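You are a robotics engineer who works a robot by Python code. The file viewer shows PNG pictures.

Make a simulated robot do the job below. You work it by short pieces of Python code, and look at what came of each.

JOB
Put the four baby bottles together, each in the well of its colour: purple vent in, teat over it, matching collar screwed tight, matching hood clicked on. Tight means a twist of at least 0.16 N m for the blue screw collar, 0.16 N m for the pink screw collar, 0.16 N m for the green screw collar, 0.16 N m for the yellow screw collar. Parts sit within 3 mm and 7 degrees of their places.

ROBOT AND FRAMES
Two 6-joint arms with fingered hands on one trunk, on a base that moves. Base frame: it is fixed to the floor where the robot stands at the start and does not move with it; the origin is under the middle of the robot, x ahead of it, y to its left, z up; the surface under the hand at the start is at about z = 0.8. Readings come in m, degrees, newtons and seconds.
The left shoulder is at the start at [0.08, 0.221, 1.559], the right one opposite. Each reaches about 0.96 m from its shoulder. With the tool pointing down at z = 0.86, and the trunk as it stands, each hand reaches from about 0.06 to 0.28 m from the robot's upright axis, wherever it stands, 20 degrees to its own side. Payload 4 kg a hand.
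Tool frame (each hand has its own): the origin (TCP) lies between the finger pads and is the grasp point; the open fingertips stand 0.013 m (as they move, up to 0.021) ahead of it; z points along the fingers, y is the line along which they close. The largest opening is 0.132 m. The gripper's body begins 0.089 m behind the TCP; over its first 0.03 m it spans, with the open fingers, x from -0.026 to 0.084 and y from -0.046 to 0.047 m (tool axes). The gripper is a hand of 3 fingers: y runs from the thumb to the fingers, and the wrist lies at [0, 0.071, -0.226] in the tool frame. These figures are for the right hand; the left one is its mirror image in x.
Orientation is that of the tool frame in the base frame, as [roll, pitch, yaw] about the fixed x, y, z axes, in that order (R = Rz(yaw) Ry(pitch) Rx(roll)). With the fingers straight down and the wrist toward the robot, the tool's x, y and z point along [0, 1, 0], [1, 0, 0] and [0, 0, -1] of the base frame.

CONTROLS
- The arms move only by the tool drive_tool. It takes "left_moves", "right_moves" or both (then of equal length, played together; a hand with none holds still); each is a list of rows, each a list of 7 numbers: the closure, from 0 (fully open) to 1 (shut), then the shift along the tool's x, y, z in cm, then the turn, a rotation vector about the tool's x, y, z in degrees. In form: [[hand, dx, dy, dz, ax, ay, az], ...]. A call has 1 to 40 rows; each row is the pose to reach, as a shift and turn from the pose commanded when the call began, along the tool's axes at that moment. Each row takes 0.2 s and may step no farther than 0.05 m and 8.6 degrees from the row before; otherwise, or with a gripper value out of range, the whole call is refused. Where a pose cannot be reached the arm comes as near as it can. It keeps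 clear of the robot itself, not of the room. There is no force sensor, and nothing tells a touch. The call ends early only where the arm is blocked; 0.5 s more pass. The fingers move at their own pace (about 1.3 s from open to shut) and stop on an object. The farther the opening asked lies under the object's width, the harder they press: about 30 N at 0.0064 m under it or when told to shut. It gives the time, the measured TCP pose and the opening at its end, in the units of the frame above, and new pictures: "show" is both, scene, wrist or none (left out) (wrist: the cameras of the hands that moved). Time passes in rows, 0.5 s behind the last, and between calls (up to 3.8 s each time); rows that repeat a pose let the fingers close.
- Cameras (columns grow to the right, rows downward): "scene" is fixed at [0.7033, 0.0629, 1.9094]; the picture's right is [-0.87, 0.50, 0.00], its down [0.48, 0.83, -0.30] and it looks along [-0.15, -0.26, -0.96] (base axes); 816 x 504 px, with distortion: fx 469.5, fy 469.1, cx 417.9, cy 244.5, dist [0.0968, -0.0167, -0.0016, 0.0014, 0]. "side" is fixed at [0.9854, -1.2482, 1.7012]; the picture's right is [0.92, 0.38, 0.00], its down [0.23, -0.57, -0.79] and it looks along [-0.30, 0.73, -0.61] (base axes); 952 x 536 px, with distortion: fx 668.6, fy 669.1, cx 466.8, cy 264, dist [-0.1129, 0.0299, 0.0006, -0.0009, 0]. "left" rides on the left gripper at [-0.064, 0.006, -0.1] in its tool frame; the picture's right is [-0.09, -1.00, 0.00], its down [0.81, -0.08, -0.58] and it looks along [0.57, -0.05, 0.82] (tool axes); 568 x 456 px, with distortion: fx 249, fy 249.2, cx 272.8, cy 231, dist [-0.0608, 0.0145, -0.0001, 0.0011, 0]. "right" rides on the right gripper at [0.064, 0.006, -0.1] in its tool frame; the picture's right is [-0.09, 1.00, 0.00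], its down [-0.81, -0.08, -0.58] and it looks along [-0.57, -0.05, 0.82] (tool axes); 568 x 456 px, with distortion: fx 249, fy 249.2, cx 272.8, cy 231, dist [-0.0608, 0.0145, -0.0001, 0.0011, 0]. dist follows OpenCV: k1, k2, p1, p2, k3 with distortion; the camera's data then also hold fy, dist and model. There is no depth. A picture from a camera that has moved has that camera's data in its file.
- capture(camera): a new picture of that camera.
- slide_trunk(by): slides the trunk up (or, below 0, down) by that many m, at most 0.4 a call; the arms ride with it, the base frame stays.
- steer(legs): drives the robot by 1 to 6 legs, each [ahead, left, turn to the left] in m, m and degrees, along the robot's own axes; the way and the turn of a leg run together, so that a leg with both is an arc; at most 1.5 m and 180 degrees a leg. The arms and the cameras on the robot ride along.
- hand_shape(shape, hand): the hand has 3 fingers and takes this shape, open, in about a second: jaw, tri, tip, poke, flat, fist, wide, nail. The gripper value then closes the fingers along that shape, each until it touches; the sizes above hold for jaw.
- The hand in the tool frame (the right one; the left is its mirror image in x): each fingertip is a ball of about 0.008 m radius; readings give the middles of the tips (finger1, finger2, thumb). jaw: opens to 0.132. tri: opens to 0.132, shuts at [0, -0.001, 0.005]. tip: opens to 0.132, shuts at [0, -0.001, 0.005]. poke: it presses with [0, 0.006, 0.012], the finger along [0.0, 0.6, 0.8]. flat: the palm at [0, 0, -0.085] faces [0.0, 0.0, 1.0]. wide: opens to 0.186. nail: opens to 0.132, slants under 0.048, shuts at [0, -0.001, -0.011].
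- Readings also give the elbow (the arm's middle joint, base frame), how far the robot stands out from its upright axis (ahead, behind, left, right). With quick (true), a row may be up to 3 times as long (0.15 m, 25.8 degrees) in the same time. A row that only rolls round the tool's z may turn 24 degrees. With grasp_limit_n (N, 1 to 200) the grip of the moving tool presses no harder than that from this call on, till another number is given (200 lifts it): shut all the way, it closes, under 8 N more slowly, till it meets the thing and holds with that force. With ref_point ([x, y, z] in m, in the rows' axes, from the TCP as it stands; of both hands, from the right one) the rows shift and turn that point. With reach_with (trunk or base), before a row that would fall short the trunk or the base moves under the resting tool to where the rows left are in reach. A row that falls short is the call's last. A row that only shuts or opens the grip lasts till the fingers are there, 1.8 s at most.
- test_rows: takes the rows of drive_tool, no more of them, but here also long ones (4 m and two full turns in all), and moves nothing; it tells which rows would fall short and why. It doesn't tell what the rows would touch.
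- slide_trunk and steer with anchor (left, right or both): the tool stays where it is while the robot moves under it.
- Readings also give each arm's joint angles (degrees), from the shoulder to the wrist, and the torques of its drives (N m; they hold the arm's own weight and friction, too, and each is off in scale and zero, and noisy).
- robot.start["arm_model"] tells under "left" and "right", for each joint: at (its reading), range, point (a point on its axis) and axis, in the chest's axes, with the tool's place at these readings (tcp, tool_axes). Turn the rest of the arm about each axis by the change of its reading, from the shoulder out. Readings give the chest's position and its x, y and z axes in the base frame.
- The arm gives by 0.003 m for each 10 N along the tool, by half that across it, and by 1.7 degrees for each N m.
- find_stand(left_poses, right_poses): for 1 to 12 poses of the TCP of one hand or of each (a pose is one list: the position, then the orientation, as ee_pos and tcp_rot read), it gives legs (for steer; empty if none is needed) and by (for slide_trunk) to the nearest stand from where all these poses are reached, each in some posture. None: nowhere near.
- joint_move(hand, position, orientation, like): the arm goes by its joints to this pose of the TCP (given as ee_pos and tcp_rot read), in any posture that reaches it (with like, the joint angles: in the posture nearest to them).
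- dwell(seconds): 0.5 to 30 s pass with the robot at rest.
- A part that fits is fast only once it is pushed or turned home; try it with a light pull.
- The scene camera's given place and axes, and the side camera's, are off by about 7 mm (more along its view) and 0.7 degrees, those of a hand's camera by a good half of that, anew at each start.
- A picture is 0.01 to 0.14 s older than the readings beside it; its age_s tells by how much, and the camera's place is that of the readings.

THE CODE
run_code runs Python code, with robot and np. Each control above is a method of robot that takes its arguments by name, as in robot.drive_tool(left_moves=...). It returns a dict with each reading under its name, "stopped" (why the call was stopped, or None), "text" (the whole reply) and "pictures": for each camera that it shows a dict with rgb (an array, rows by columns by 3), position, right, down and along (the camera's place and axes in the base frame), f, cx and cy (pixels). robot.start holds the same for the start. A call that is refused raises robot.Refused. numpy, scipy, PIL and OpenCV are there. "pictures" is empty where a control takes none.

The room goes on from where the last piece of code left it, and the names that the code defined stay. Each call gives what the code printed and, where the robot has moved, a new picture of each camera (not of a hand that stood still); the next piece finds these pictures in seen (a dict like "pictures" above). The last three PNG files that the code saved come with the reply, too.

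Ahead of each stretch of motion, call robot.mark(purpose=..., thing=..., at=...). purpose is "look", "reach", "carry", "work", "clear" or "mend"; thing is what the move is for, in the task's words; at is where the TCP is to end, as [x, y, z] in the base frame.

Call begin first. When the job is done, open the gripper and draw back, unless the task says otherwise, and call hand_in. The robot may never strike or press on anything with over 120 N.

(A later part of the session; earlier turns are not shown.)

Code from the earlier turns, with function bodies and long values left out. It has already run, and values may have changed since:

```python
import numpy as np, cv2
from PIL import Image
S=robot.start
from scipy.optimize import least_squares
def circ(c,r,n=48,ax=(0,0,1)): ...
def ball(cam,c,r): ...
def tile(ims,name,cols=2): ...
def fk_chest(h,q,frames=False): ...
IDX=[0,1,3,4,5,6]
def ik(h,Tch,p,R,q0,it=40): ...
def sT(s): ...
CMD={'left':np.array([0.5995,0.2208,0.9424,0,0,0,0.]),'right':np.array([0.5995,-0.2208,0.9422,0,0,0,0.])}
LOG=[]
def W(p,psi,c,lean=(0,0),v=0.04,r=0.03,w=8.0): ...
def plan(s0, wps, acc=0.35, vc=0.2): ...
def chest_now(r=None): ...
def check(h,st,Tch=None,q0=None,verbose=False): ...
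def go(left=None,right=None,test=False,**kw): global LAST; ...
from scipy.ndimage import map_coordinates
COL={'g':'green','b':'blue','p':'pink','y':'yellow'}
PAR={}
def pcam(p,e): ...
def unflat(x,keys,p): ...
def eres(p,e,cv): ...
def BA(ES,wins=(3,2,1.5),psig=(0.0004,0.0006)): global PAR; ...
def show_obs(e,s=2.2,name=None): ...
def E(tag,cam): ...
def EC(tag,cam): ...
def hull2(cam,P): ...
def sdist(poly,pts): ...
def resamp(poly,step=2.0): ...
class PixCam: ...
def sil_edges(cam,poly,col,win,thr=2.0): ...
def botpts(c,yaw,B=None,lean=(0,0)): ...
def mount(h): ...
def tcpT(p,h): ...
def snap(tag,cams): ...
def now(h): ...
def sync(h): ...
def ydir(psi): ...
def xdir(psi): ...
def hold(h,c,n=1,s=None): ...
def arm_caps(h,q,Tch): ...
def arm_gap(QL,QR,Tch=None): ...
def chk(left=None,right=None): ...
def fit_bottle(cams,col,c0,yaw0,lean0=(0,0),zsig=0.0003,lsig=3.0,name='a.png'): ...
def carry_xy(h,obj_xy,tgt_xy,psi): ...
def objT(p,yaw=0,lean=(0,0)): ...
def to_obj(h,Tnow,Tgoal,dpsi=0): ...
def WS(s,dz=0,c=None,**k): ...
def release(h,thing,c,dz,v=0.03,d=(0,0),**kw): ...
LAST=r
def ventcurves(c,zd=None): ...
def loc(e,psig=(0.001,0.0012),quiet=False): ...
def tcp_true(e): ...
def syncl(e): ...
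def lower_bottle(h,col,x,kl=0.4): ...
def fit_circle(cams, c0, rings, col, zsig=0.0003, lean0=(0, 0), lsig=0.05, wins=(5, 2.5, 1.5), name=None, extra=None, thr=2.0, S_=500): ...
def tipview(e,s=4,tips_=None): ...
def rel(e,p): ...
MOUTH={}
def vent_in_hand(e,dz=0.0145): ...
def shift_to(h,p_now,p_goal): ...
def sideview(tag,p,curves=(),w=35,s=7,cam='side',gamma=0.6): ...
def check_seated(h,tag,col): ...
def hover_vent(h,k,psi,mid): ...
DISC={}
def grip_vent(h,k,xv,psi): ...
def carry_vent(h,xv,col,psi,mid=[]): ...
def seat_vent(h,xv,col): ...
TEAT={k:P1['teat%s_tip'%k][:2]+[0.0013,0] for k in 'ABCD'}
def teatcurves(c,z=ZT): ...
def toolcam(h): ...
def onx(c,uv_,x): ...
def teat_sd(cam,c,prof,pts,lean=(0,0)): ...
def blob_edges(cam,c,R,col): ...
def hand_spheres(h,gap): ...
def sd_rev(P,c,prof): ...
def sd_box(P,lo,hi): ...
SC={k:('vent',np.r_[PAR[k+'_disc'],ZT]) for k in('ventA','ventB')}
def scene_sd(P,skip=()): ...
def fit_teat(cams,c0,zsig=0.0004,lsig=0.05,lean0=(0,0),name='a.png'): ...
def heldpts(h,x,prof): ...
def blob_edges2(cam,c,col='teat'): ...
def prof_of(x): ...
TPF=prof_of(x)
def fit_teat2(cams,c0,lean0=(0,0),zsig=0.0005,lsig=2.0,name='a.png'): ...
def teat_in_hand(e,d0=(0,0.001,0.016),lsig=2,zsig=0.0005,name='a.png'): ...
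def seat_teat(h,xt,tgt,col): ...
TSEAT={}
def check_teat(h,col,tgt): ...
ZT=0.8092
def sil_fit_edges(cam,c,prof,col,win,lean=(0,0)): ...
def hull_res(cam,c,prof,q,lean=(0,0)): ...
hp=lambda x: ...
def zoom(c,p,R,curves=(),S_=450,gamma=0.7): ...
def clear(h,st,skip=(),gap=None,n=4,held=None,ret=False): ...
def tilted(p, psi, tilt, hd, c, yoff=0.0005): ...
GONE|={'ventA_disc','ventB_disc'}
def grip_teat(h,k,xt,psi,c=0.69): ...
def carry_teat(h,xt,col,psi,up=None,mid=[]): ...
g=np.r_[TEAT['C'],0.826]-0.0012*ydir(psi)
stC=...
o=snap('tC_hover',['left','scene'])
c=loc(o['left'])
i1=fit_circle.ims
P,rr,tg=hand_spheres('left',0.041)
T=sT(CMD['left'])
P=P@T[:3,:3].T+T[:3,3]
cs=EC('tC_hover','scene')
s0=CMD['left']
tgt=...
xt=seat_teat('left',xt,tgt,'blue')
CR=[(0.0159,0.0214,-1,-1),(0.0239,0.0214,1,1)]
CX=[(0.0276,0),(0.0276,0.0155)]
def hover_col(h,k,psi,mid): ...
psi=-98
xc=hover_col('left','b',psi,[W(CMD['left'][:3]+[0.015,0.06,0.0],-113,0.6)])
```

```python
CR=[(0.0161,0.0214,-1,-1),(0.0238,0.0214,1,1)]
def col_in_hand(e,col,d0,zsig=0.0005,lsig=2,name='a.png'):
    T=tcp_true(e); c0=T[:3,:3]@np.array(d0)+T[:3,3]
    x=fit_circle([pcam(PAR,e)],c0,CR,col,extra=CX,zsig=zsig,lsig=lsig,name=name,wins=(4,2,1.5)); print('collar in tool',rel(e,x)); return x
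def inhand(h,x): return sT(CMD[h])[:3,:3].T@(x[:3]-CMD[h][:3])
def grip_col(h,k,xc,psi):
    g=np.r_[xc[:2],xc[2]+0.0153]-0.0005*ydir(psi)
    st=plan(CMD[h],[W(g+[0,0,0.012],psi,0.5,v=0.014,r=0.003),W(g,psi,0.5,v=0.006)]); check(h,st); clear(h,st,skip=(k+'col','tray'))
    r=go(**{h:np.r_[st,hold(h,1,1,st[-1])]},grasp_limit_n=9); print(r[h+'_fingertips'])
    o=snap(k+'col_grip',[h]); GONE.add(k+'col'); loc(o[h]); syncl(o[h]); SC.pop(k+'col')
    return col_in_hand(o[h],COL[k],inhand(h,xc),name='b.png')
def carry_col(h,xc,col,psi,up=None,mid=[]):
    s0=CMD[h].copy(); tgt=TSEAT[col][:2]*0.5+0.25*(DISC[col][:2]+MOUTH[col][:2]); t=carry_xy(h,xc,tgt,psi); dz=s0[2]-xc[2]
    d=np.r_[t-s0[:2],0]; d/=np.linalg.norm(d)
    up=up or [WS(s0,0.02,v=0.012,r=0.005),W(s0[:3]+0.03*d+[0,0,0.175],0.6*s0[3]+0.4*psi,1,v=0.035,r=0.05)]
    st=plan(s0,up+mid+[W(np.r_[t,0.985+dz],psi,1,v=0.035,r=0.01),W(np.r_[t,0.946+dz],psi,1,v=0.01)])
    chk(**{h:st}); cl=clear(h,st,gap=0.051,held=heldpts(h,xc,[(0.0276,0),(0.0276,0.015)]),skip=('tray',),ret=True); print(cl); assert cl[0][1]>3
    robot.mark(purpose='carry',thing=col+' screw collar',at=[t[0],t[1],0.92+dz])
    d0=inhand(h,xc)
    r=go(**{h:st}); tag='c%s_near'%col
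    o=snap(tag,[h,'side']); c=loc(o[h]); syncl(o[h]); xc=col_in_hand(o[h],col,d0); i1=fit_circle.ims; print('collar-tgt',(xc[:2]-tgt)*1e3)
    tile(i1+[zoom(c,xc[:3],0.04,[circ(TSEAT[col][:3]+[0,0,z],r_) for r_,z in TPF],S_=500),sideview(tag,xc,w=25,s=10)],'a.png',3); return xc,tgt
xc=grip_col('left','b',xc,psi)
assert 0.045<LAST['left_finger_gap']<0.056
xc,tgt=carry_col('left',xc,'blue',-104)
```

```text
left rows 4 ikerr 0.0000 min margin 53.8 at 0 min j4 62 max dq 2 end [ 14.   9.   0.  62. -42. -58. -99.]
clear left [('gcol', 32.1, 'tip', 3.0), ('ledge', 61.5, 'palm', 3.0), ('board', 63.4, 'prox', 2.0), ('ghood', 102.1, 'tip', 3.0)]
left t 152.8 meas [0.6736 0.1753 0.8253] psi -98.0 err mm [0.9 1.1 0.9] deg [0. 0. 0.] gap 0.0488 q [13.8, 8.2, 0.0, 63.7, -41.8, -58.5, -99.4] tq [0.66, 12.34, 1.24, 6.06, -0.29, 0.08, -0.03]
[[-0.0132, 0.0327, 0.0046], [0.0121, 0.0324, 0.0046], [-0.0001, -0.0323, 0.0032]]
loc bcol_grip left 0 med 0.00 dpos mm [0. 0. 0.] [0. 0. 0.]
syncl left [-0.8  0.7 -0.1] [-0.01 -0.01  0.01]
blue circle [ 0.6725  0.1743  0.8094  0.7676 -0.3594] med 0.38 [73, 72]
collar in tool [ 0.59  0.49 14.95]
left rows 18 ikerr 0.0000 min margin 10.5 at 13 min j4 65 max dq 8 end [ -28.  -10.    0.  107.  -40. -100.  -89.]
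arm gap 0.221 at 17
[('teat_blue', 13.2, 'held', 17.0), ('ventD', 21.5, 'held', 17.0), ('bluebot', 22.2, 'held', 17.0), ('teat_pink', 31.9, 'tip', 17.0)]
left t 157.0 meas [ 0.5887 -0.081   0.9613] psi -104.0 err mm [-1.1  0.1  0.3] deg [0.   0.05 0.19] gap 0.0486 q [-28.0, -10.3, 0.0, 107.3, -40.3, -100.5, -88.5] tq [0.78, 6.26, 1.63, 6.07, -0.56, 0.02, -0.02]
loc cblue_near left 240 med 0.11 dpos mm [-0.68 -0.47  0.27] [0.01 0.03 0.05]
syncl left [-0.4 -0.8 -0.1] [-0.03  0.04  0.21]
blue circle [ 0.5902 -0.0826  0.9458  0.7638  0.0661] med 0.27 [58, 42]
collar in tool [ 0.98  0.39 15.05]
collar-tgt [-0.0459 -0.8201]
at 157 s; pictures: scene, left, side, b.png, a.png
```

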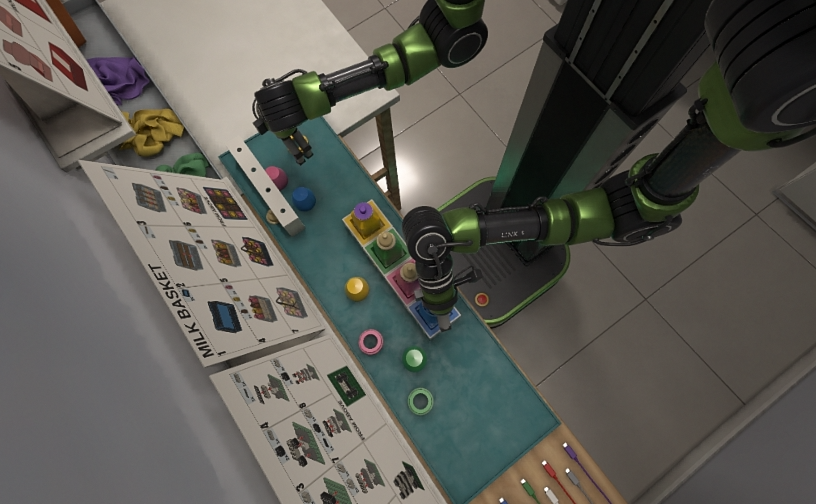

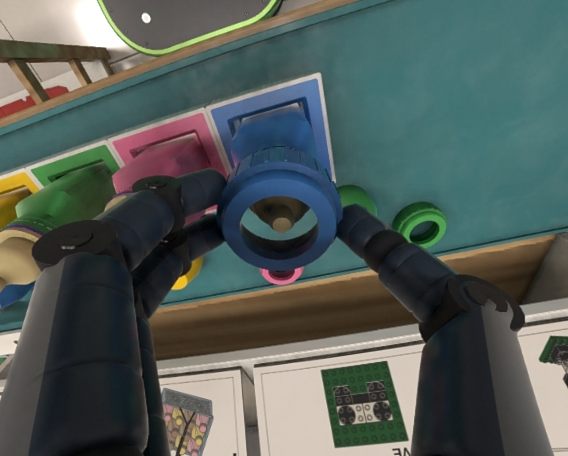

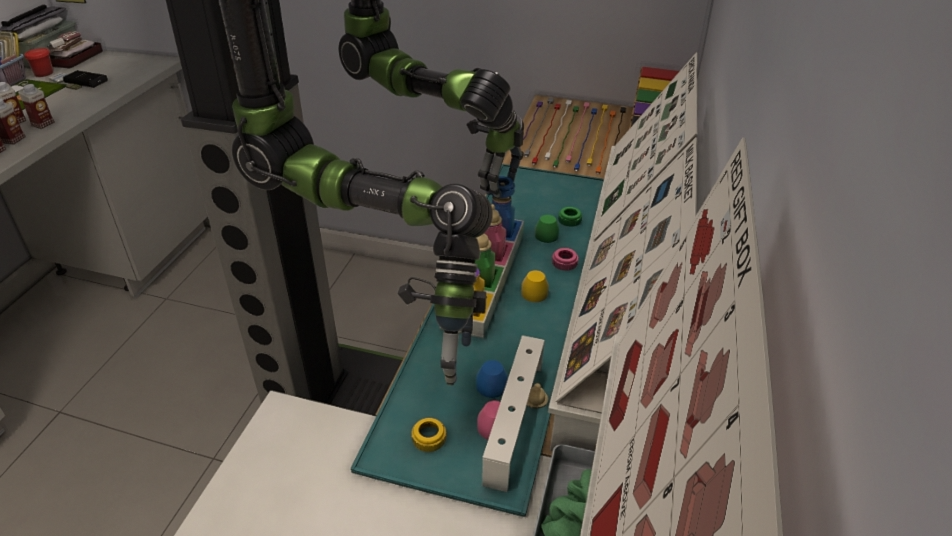

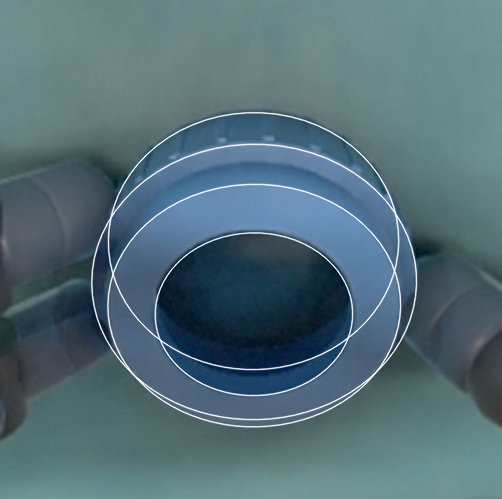

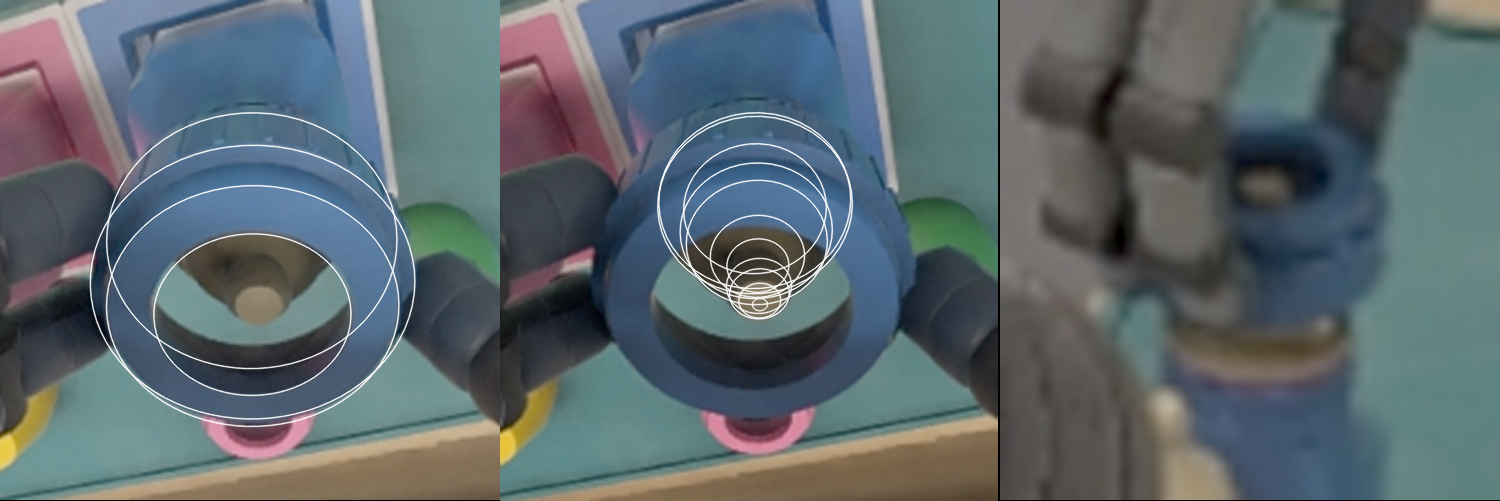

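```python
def tq_feats(h,q):
    T,fr=fk_chest(h,q,True); g=np.array([0,0,-1.]); wr=fr[5][0]; el=fr[3][0]; F=[]
    for i in IDX:
        p,a=fr[i]; m=lambda v:float(a@np.cross(v,g))
        f=[1.0]+[m(T[:3,k]) for k in range(3)]
        if i<=3: f+=[m(wr-p),m(fr[4][1])]
        if i<=1: f+=[m(el-p)]
        F.append(np.array(f))
    J=np.array([np.r_[np.cross(fr[i][1],T[:3,3]-fr[i][0]),fr[i][1]] for i in IDX])
    return F,J,T
TQM={}
def fit_tq(excl=()):
    for h in('left','right'):
        D_=[(r[h+'_joint angles'],np.array(r[h+'_joint torques'])[IDX]) for k,(r,_) in enumerate(LOG) if k not in excl]+[(S[h+'_joint angles'],np.array(S[h+'_joint torques'])[IDX])]
        F=[tq_feats(h,q)[0] for q,_ in D_]; Y=np.array([t for _,t in D_]); Wt=[];sd=[]
        for j in range(6):
            X=np.array([f[j] for f in F]); s=least_squares(lambda w:np.r_[X@w-Y[:,j],0.02*w[1:]*(0.1 if j<3 else 1)],np.zeros(X.shape[1]),loss='soft_l1',f_scale=[.5,1,.6,.1,.1,.05][j]); Wt.append(s.x); sd.append(1.48*np.median(abs(X@s.x-Y[:,j])))
        TQM[h]=(Wt,np.array(sd)); print(h,len(D_),np.round(sd,3))
def wrench(h,r=None,quiet=False):
    # force (N) and moment (N m) that the hand puts on the thing, chest axes; moment about z only
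    r=r or LAST; F,J,T=tq_feats(h,r[h+'_joint angles']); Wt,sd=TQM[h]
    d=np.array(r[h+'_joint torques'])[IDX]-np.array([f@w for f,w in zip(F,Wt)])
    sd=np.maximum(sd,[.3,.8,.5,.08,.08,.04]); pri=np.array([3,3,30,0.08,0.08,1.0])
    A_=np.r_[J/sd[:,None],np.diag(1/pri)]; w=np.linalg.lstsq(A_,np.r_[d/sd,np.zeros(6)],rcond=None)[0]; se=np.sqrt(np.diag(np.linalg.inv(A_.T@A_)))
    if not quiet: print('wrench',h,'F',np.round(w[:3],1),'Mz %.3f'%w[5],'(se Fz %.1f Mz %.3f)'%(se[2],se[5]),'dtq',np.round(d,2))
    return w
fit_tq()
for r,_ in LOG[-14:]: wrench('left',r)
for r,_ in LOG:
    if abs(r['time']-119.2)<0.1: wrench('right',r)
for p in(-78,-82,-86,-90,-175,-180):
    check('left',[np.r_[0.5903,-0.082,0.936,p,0,0,1]])
```

```text
left 60 [0.549 0.487 0.414 0.071 0.079 0.065]
right 60 [0.121 0.244 0.233 0.032 0.029 0.024]
wrench left F [ 0.   0.2 -0.2] Mz -0.014 (se Fz 1.1 Mz 0.073) dtq [-0.07  0.18 -0.33 -0.04 -0.01 -0.01]
wrench left F [-0.1  0.5 -0.4] Mz -0.056 (se Fz 1.1 Mz 0.073) dtq [-0.3  -0.19 -0.41 -0.12 -0.02 -0.04]
wrench left F [-0.3 -0.5  1.8] Mz 0.005 (se Fz 1.2 Mz 0.071) dtq [-0.69  0.16  0.64 -0.03 -0.06  0.  ]
wrench left F [ 0.1  0.1 -0.7] Mz -0.054 (se Fz 1.2 Mz 0.074) dtq [ 0.43  0.18 -0.33  0.05  0.01 -0.06]
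wrench left F [-0.5  0.2 -1.8] Mz 0.008 (se Fz 1.3 Mz 0.074) dtq [ 0.   -1.91 -0.35  0.16 -0.1  -0.02]
wrench left F [-0.4  0.1  0.5] Mz 0.008 (se Fz 1.2 Mz 0.074) dtq [ 0.67  0.53  0.07  0.06 -0.09 -0.04]
wrench left F [-0.  -0.2  0.4] Mz 0.098 (se Fz 1.1 Mz 0.076) dtq [ 0.14  0.73 -0.15  0.06 -0.05  0.06]
wrench left F [-0.3 -0.  -0.5] Mz 0.035 (se Fz 1.1 Mz 0.074) dtq [-0.49 -1.09  0.02  0.05 -0.05  0.02]
wrench left F [ 0.1 -0.4  0.6] Mz -0.067 (se Fz 1.3 Mz 0.074) dtq [-0.71 -0.54  0.47  0.    0.12 -0.  ]
wrench left F [ 0.9 -0.4 -3.1] Mz -0.028 (se Fz 1.3 Mz 0.074) dtq [-0.5  -0.68 -0.85  0.19  0.21  0.08]
wrench left F [-0.9 -0.6  3.1] Mz -0.036 (se Fz 1.3 Mz 0.074) dtq [ 0.18  0.88  1.03  0.04 -0.08 -0.08]
wrench left F [-0.2 -0.6  0.6] Mz -0.052 (se Fz 1.4 Mz 0.076) dtq [-0.74  0.1  -0.05  0.03 -0.   -0.04]
wrench left F [ 0.2 -0.2 -0.5] Mz 0.039 (se Fz 1.4 Mz 0.075) dtq [ 0.55  0.24 -0.04  0.13  0.03  0.04]
wrench left F [ 0.6  0.7 -1.2] Mz 0.024 (se Fz 1.3 Mz 0.074) dtq [ 0.65 -0.23 -0.27 -0.1   0.07  0.05]
wrench right F [ 0.2  0.3 -7.6] Mz -0.008 (se Fz 1.2 Mz 0.056) dtq [ 0.18 -3.17 -2.12  0.62  0.01  0.05]
left rows 1 ikerr 0.0000 min margin 2.8 at 0 min j4 98 max dq 0 end [ -26.   -5.    0.   98.  -36. -112.  -66.]
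left rows 1 ikerr 0.0000 min margin 4.9 at 0 min j4 98 max dq 0 end [ -26.   -6.    0.   98.  -37. -110.  -69.]
left rows 1 ikerr 0.0000 min margin 7.1 at 0 min j4 99 max dq 0 end [ -27.   -6.    0.   99.  -38. -108.  -72.]
left rows 1 ikerr 0.0000 min margin 9.4 at 0 min j4 100 max dq 0 end [ -27.   -7.    0.  100.  -38. -106.  -75.]
left rows 1 ikerr 0.0000 min margin 14.8 at 0 min j4 111 max dq 0 end [ -19.  -20.    0.  111.  -14.  -53. -157.]
left rows 1 ikerr 0.0000 min margin 6.9 at 0 min j4 111 max dq 0 end [ -18.  -20.    0.  111.   -9.  -52. -165.]
at 157 s; pictures: none, as the robot has not moved
```

```python
def about(ctr,d,psi,c=1,lean=(0,0)):
    s=np.r_[0,0,0,psi,lean,c]; s[:3]=np.array(ctr)-sT(s)[:3,:3]@d; return s
def col_look(h,col,tag,d0,zsig=0.001):
    o=snap(tag,[h,'side']); c=loc(o[h],quiet=True); syncl(o[h]); xc=col_in_hand(o[h],col,d0,zsig=zsig); wrench(h)
    tile(fit_circle.ims+[zoom(c,xc[:3]+[0,0,0.005],0.04,S_=600,gamma=0.6),sideview(tag,xc,w=25,s=10)],'a.png',3); return xc
d=inhand('left',xc)
ctr=np.r_[tgt,0.9215]
st=plan(CMD['left'],[WS(about(ctr+[0,0,0.013],d,-90),v=0.005,r=0.002),WS(about(ctr,d,-83),v=0.003)])
chk(left=st); clear('left',st,gap=0.049,skip=('teat_blue','ventD'))
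r=go(left=st)
xc=col_look('left','blue','cb1',d); print((xc[:3]-ctr)*1e3)
```

```text
left rows 229 ikerr 0.6927 min margin -71.6 at 227 min j4 1 max dq 17 end [-179.   12.    0.    1.   12.  -18.   79.]
arm gap 0.219 at 0
clear left [('tray', -13.5, 'tip', 35.0), ('wells', 2.2, 'tip', 23.0), ('bluebot', 5.2, 'tip', 12.5), ('teat_pink', 27.0, 'tip', 7.0)]
Traceback (most recent call last):
  File "code63", line 11, in <module>
    r=go(left=st)
  File "code9", line 64, in go
    r=robot.drive_tool(**a,**kw)
Refused: the rows must be a list of 1 to 40 entries
at 157 s; pictures: none, as the robot has not moved
```

```python
def about(ctr,d,psi,c=1,lean=(0,0)):
    s=np.array([0,0,0,psi,lean[0],lean[1],c],float); s[:3]=np.array(ctr)-sT(s)[:3,:3]@d; return s
_go=go
def go(left=None,right=None,**kw):
    for h,st in(('left',left),('right',right)):
        if st is None: continue
        assert len(st)<=40 and np.all(st[:,2]>0.815) and np.all(st[:,0]>0.4) and np.all(st[:,0]<0.85), 'bad path'
        Tch=chest_now(); q=np.array(LAST[h+'_joint angles'])
        for s in st:
            T=sT(s); q,e,m=ik(h,Tch,T[:3,3],T[:3,:3],q,25); assert e<0.006 and m>0.5,('out of reach',s,q,e,m)
    return _go(left,right,**kw)
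st=plan(CMD['left'],[WS(about(ctr+[0,0,0.013],d,-90),v=0.005,r=0.002),WS(about(ctr,d,-83),v=0.003)])
print(st); chk(left=st); clear('left',st,gap=0.049,skip=('teat_blue','ventD'))
r=go(left=st)
xc=col_look('left','blue','cb1',d); print((xc[:3]-ctr)*1e3)
```

```text
[[   0.5894   -0.0819    0.9588 -101.4823    0.0318    0.1715    1.    ]
 [   0.5894   -0.0816    0.9547  -96.4359    0.0178    0.0961    1.    ]
 [   0.5893   -0.0814    0.9508  -91.5729    0.0045    0.0241    1.    ]
 [   0.5893   -0.0814    0.9478  -89.0845    0.        0.0002    1.    ]
 [   0.5893   -0.0814    0.945   -87.5366    0.        0.        1.    ]
 [   0.5893   -0.0814    0.9421  -85.996     0.        0.        1.    ]
 [   0.5893   -0.0815    0.9393  -84.4555    0.        0.        1.    ]
 [   0.5892   -0.0815    0.9366  -83.        0.        0.        1.    ]]
left rows 8 ikerr 0.0000 min margin 5.4 at 7 min j4 99 max dq 4 end [ -26.   -6.    0.   99.  -37. -110.  -70.]
arm gap 0.218 at 1
clear left [('bluebot', 5.8, 'tip', 7.0), ('teat_pink', 24.6, 'tip', 7.0), ('ventC', 26.4, 'tip', 7.0), ('pinkbot', 26.7, 'tip', 7.0)]
left t 159.0 meas [ 0.5896 -0.0795  0.9377] psi -83.4 err mm [0.4 2.  1.1] deg [-0.4  0.   0. ] gap 0.0486 q [-26.4, -6.7, 0.0, 100.0, -37.4, -109.6, -70.7] tq [0.87, 7.27, 1.01, 5.99, -0.3, -0.23, 0.03]
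syncl left [0.5 0.6 1.3] [-0.48 -0.09 -0.07]
blue circle [ 0.591  -0.081   0.9229  1.9897 -1.2655] med 0.30 [55, 28]
collar in tool [ 1.26  0.15 14.93]
wrench left F [ 0.1 -0.  -1.2] Mz 0.138 (se Fz 1.2 Mz 0.076) dtq [ 0.89 -0.31 -0.2   0.11 -0.03  0.1 ]
[0.7397 0.8001 1.3811]
at 159 s; pictures: scene, left, side, a.png
```

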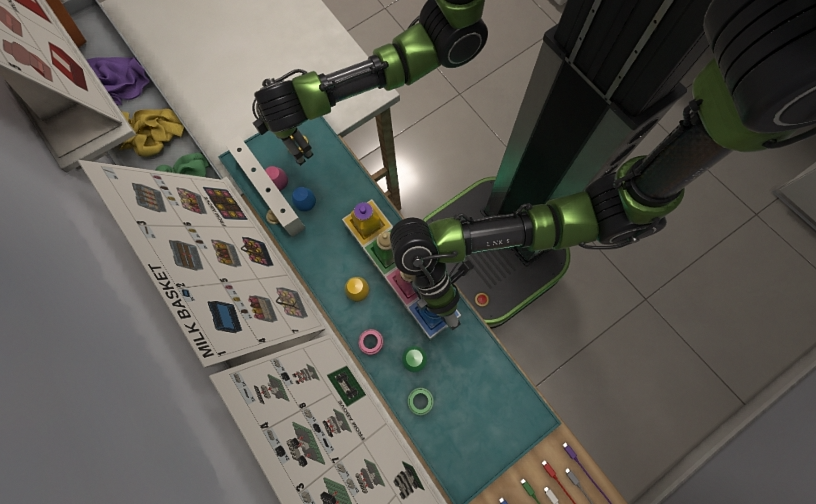

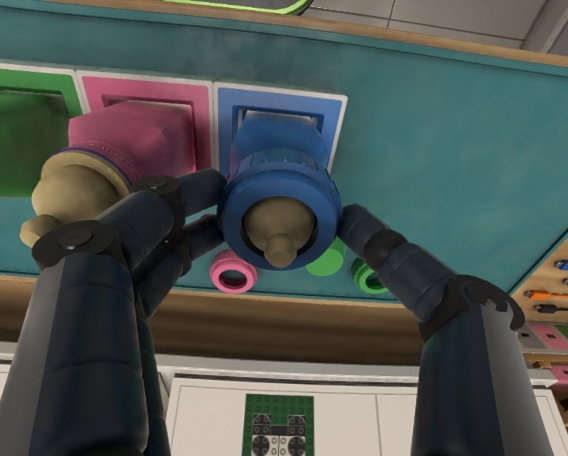

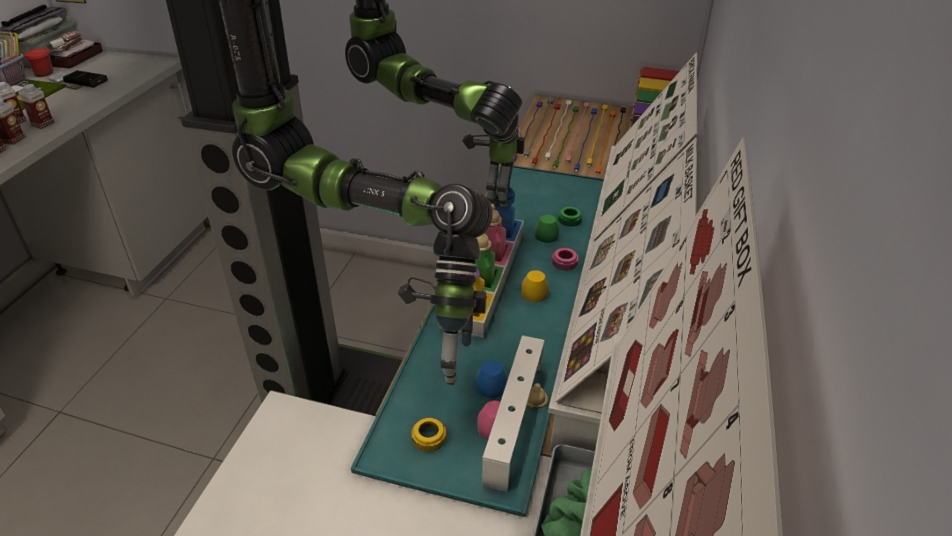

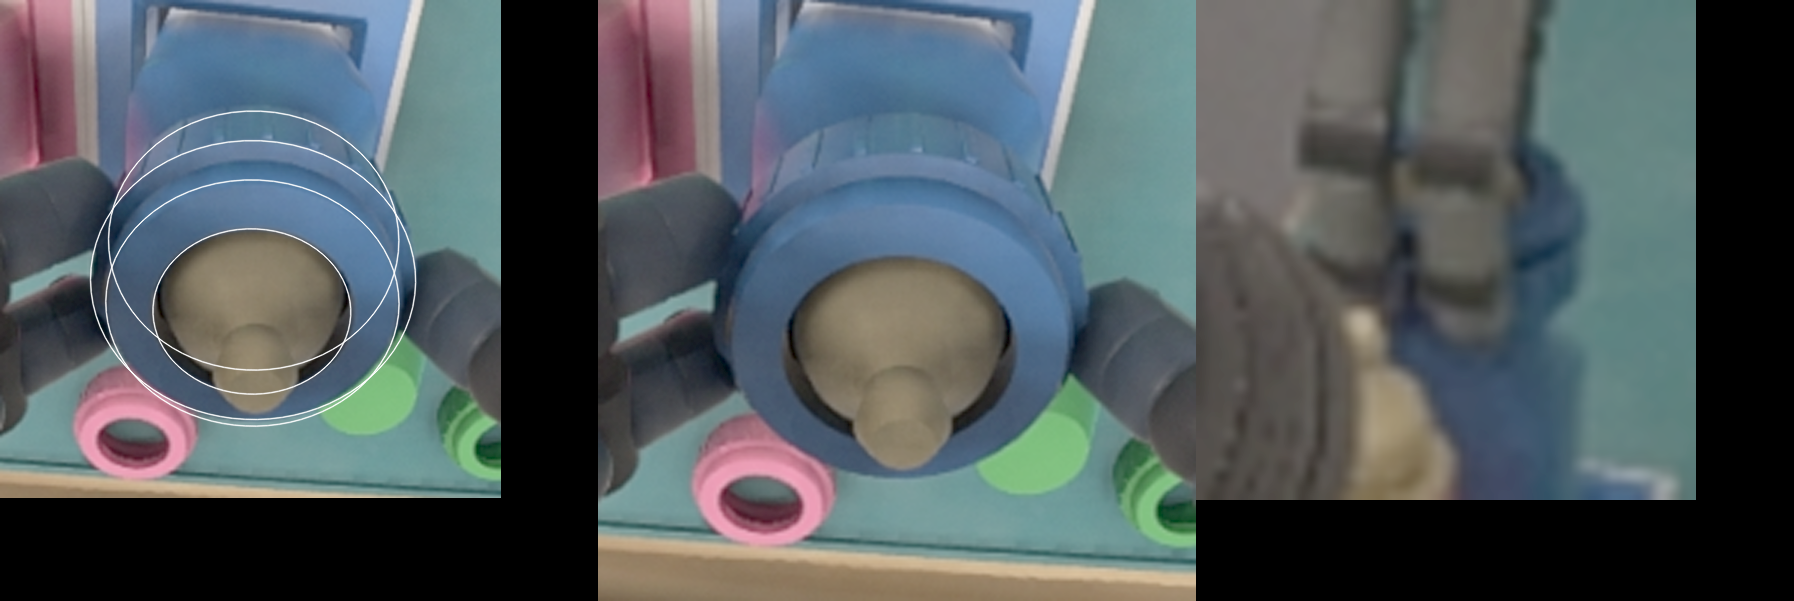

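```python
ctr=np.r_[tgt,0.9190]; d=inhand('left',xc)
st=plan(CMD['left'],[WS(about(ctr,d,-83.4),v=0.002)])
r=go(left=st)
xc=col_look('left','blue','cb2',d); print((xc[:3]-ctr)*1e3)
```

```text
left t 159.9 meas [ 0.5885 -0.0812  0.9351] psi -83.3 err mm [-0.5  0.6  1.2] deg [ 0.1  -0.1  -0.01] gap 0.0486 q [-26.6, -6.8, 0.0, 99.5, -37.2, -109.3, -70.0] tq [-0.27, 5.69, 1.57, 5.75, -0.29, -0.35, -0.01]
syncl left [ 0.5 -0.2  0.6] [ 0.12 -0.07 -0.04]
blue circle [ 0.5906 -0.0807  0.9203  3.3846 -2.0663] med 0.34 [53, 28]
collar in tool [ 1.24 -1.15 14.17]
wrench left F [-0.6  0.2 -1.9] Mz 0.119 (se Fz 1.2 Mz 0.076) dtq [-0.25 -1.84 -0.43  0.12 -0.14  0.06]
[0.3477 1.0781 1.3217]
at 160 s; pictures: scene, left, side, a.png
```

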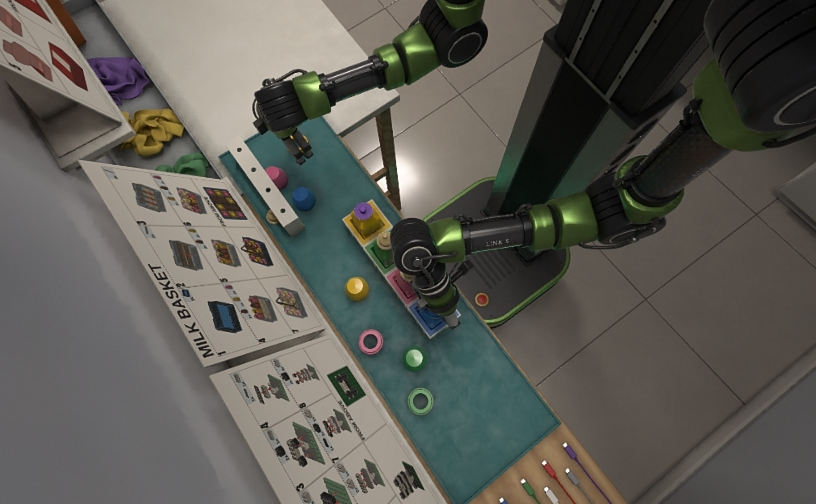

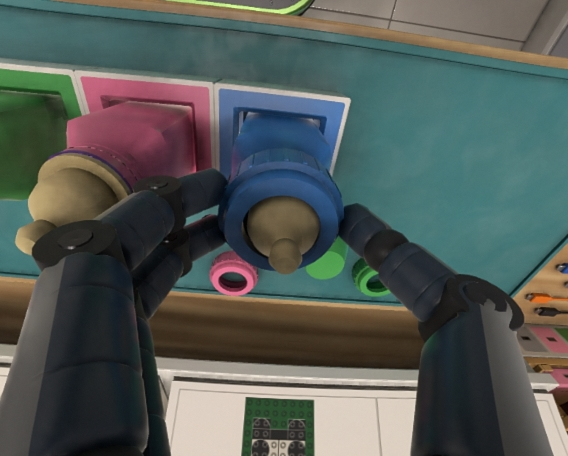

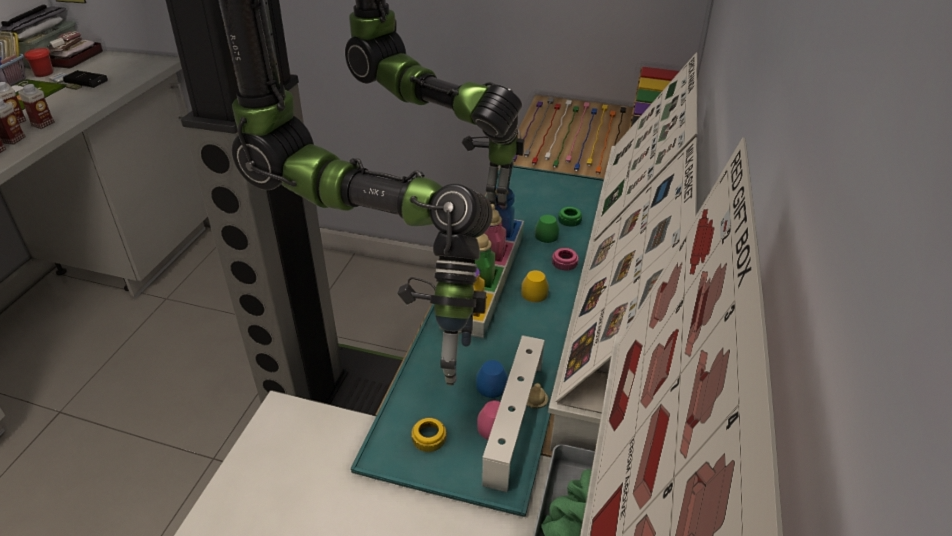

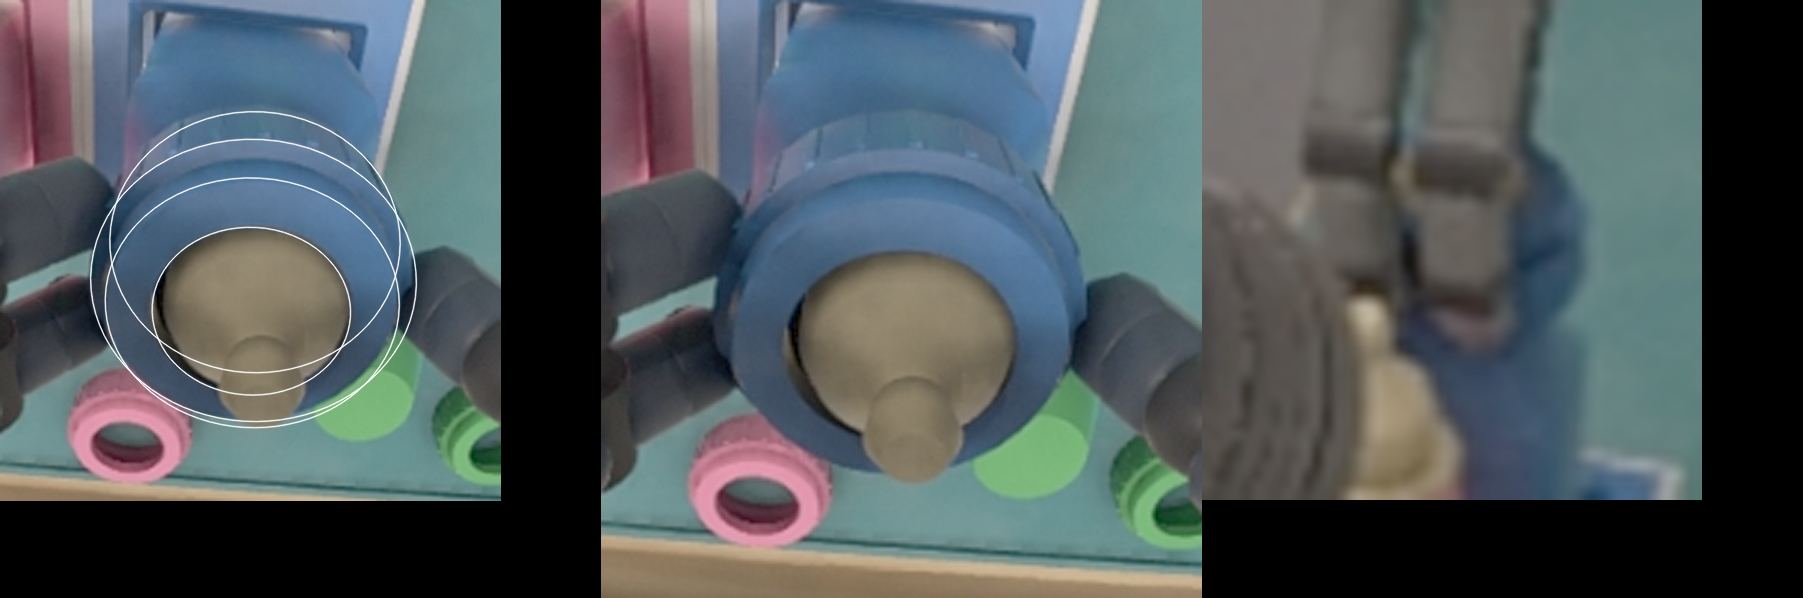

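```python
def screw_rows(h,ctr,d,psi0,psi1,z0,z1,c=1,step=10.0):
    n=max(1,int(np.ceil(abs(psi1-psi0)/step))); t=np.arange(1,n+1)/n
    return np.array([about(np.r_[ctr[:2],z0+(z1-z0)*k],d,psi0+(psi1-psi0)*k,c) for k in t])
d=np.array([0.0011,-0.0003,0.0148])
zc=CMD['left'][2]-d[2]; print(zc)
robot.mark(purpose='work',thing='blue screw collar',at=[tgt[0],tgt[1],0.93])
st=np.r_[[about(np.r_[tgt,zc-0.0015],d,-83.4)],screw_rows('left',tgt,d,-83.4,-120,zc-0.0018,zc-0.0024,step=8)]
r=go(left=st); cmd_keep=CMD['left'].copy()
xc=col_look('left','blue','cb3',d); print((xc[:2]-tgt)*1e3)
```

```text
0.9196887678942385
left t 161.7 meas [ 0.5895 -0.0806  0.9322] psi -119.5 err mm [0.3 0.9 0.1] deg [0.5  0.14 0.04] gap 0.0486 q [-28.1, -13.1, 0.0, 105.0, -39.8, -86.7, -97.0] tq [0.51, 1.29, 0.99, 4.2, -0.04, -0.13, -0.24]
syncl left [ 0.2 -0.5  0.6] [0.62 0.1  0.01]
blue circle [ 0.5905 -0.0823  0.9193 -1.8047 -1.7983] med 0.29 [58, 30]
collar in tool [ 1.15 -0.22 13.4 ]
wrench left F [-0.6  0.9 -7.4] Mz -0.129 (se Fz 1.3 Mz 0.074) dtq [ 0.25 -4.4  -2.33  0.43 -0.16 -0.17]
[ 0.212  -0.5546]
at 162 s; pictures: scene, left, side, a.png
```

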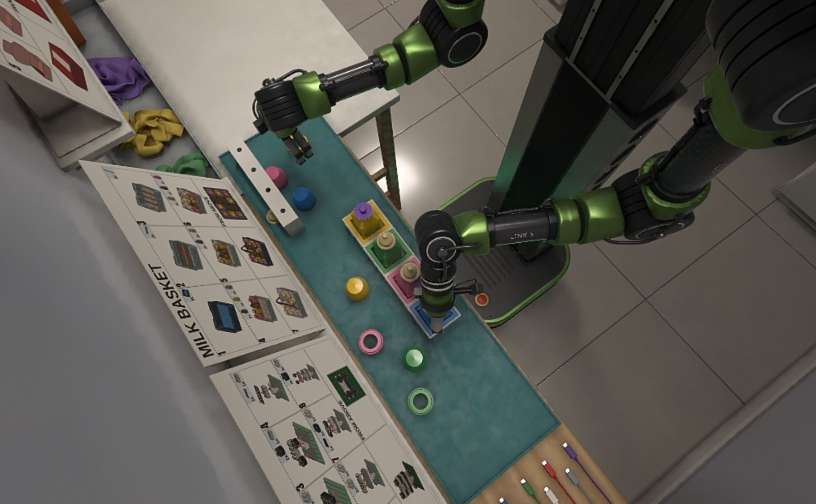

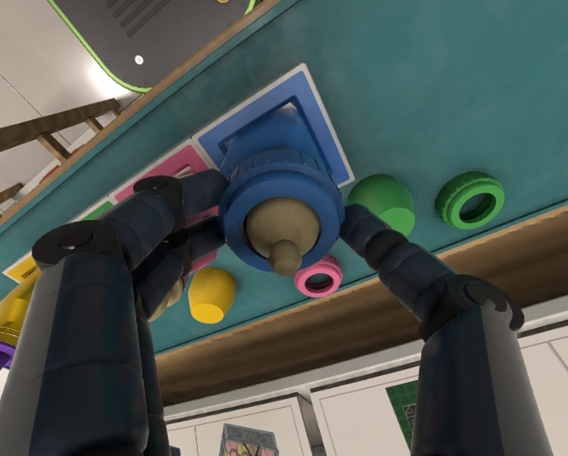

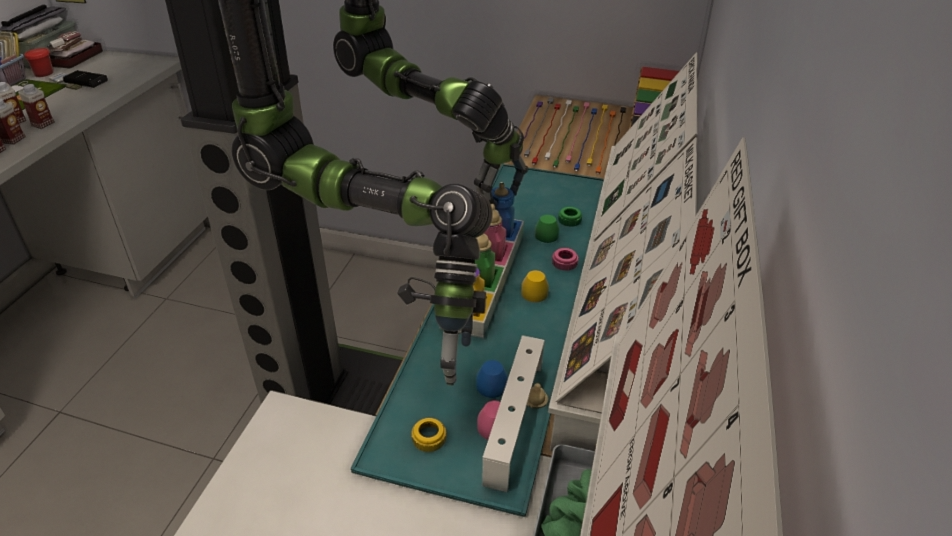

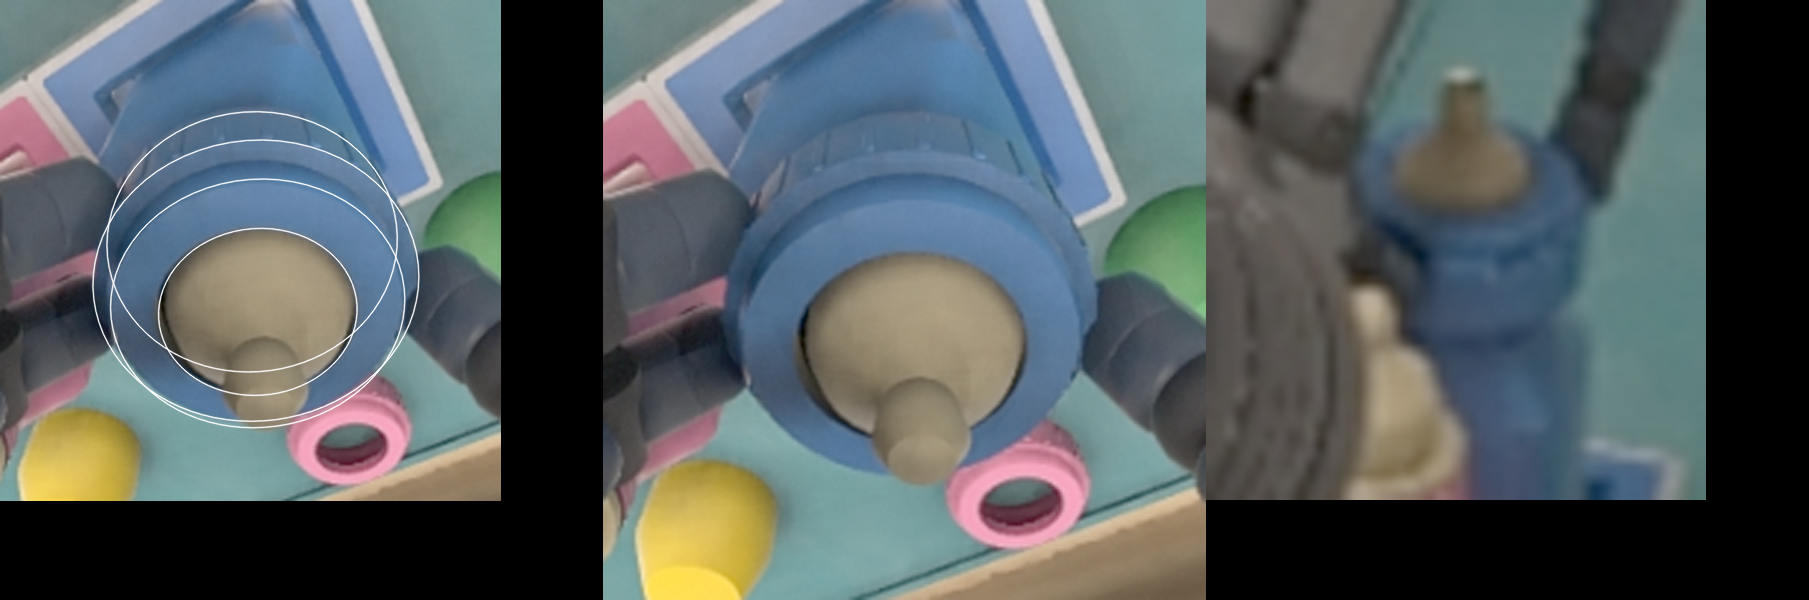

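```python
def ribs(e,xc):
    c=pcam(PAR,e); T=tcp_true(e); camdir=np.arctan2(*(c.pos-xc[:3])[[1,0]]); a=np.radians(np.arange(-50,50.1,0.5)); out=0
    g=cv2.cvtColor(c.rgb,cv2.COLOR_RGB2GRAY).astype(float); rows=[]
    for z in np.linspace(0.0145,0.001,28):
        P=xc[:3]+np.c_[0.0278*np.cos(a+camdir),0.0278*np.sin(a+camdir),z+0*a]; q=c.proj(P); rows.append(map_coordinates(g,[q[:,1],q[:,0]],order=3))
    im=np.array(rows); im=im-cv2.GaussianBlur(im,(0,0),8); return np.degrees(camdir),im
def ribpic(items,name='b.png'):
    ims=[np.clip(128+14*ribs(e,x)[1],0,255).astype(np.uint8) for e,x in items]; im=np.concatenate([np.r_[i,np.zeros((2,i.shape[1]),np.uint8)] for i in ims])
    Image.fromarray(cv2.resize(im,None,fx=5,fy=4,interpolation=cv2.INTER_CUBIC)).save(name)
def col_level(e,col,z0):
    c=pcam(PAR,e); return fit_circle([c],np.r_[COLC[col],z0],CR,col,extra=CX,zsig=0.003,lsig=0.3,wins=(3,1.5))
COLC={'blue':tgt}
d=inhand('left',xc); d[:2]=[0.0011,-0.0003]; zc=CMD['left'][2]-d[2]
st=screw_rows('left',tgt,d,CMD['left'][3],-178,zc,zc-0.0003,step=10)
r=go(left=st)
xc=col_look('left','blue','cb4',d); print((xc[:2]-tgt)*1e3)
L=[(E(t,'left'),col_level(E(t,'left'),'blue',0.92)) for t in('cb1','cb2','cb3','cb4')]; ribpic(L)
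```

```text
left t 163.5 meas [ 0.5911 -0.0807  0.9339] psi -178.2 err mm [ 1.2 -0.   1.5] deg [-0.2   0.11 -0.4 ] gap 0.0486 q [-18.0, -21.1, 0.0, 111.2, -11.4, -51.0, -162.3] tq [-0.27, -0.29, 1.01, 5.38, -0.61, 0.11, -0.4]
syncl left [-0.2  0.1  0.2] [-0.23  0.12 -0.37]
blue circle [ 0.5895 -0.0826  0.9191 -4.209   1.6665] med 0.29 [59, 34]
collar in tool [ 2.11  0.35 13.47]
wrench left F [ 0.1  2.  -4.3] Mz -0.201 (se Fz 1.5 Mz 0.094) dtq [-0.98 -2.88 -1.79 -0.47 -0.36 -0.33]
[-0.7615 -0.8694]
blue circle [ 0.5897 -0.0817  0.924   0.2352 -0.046 ] med 0.26 [51, 24]
blue circle [ 0.5896 -0.0821  0.9203  0.0879 -0.143 ] med 0.38 [48, 28]
blue circle [ 0.5888 -0.0816  0.9206 -0.1257 -0.0911] med 0.21 [59, 32]
blue circle [ 0.5898 -0.0808  0.9198 -0.088   0.0565] med 0.47 [59, 43]
at 163 s; pictures: scene, left, side, a.png, b.png
```

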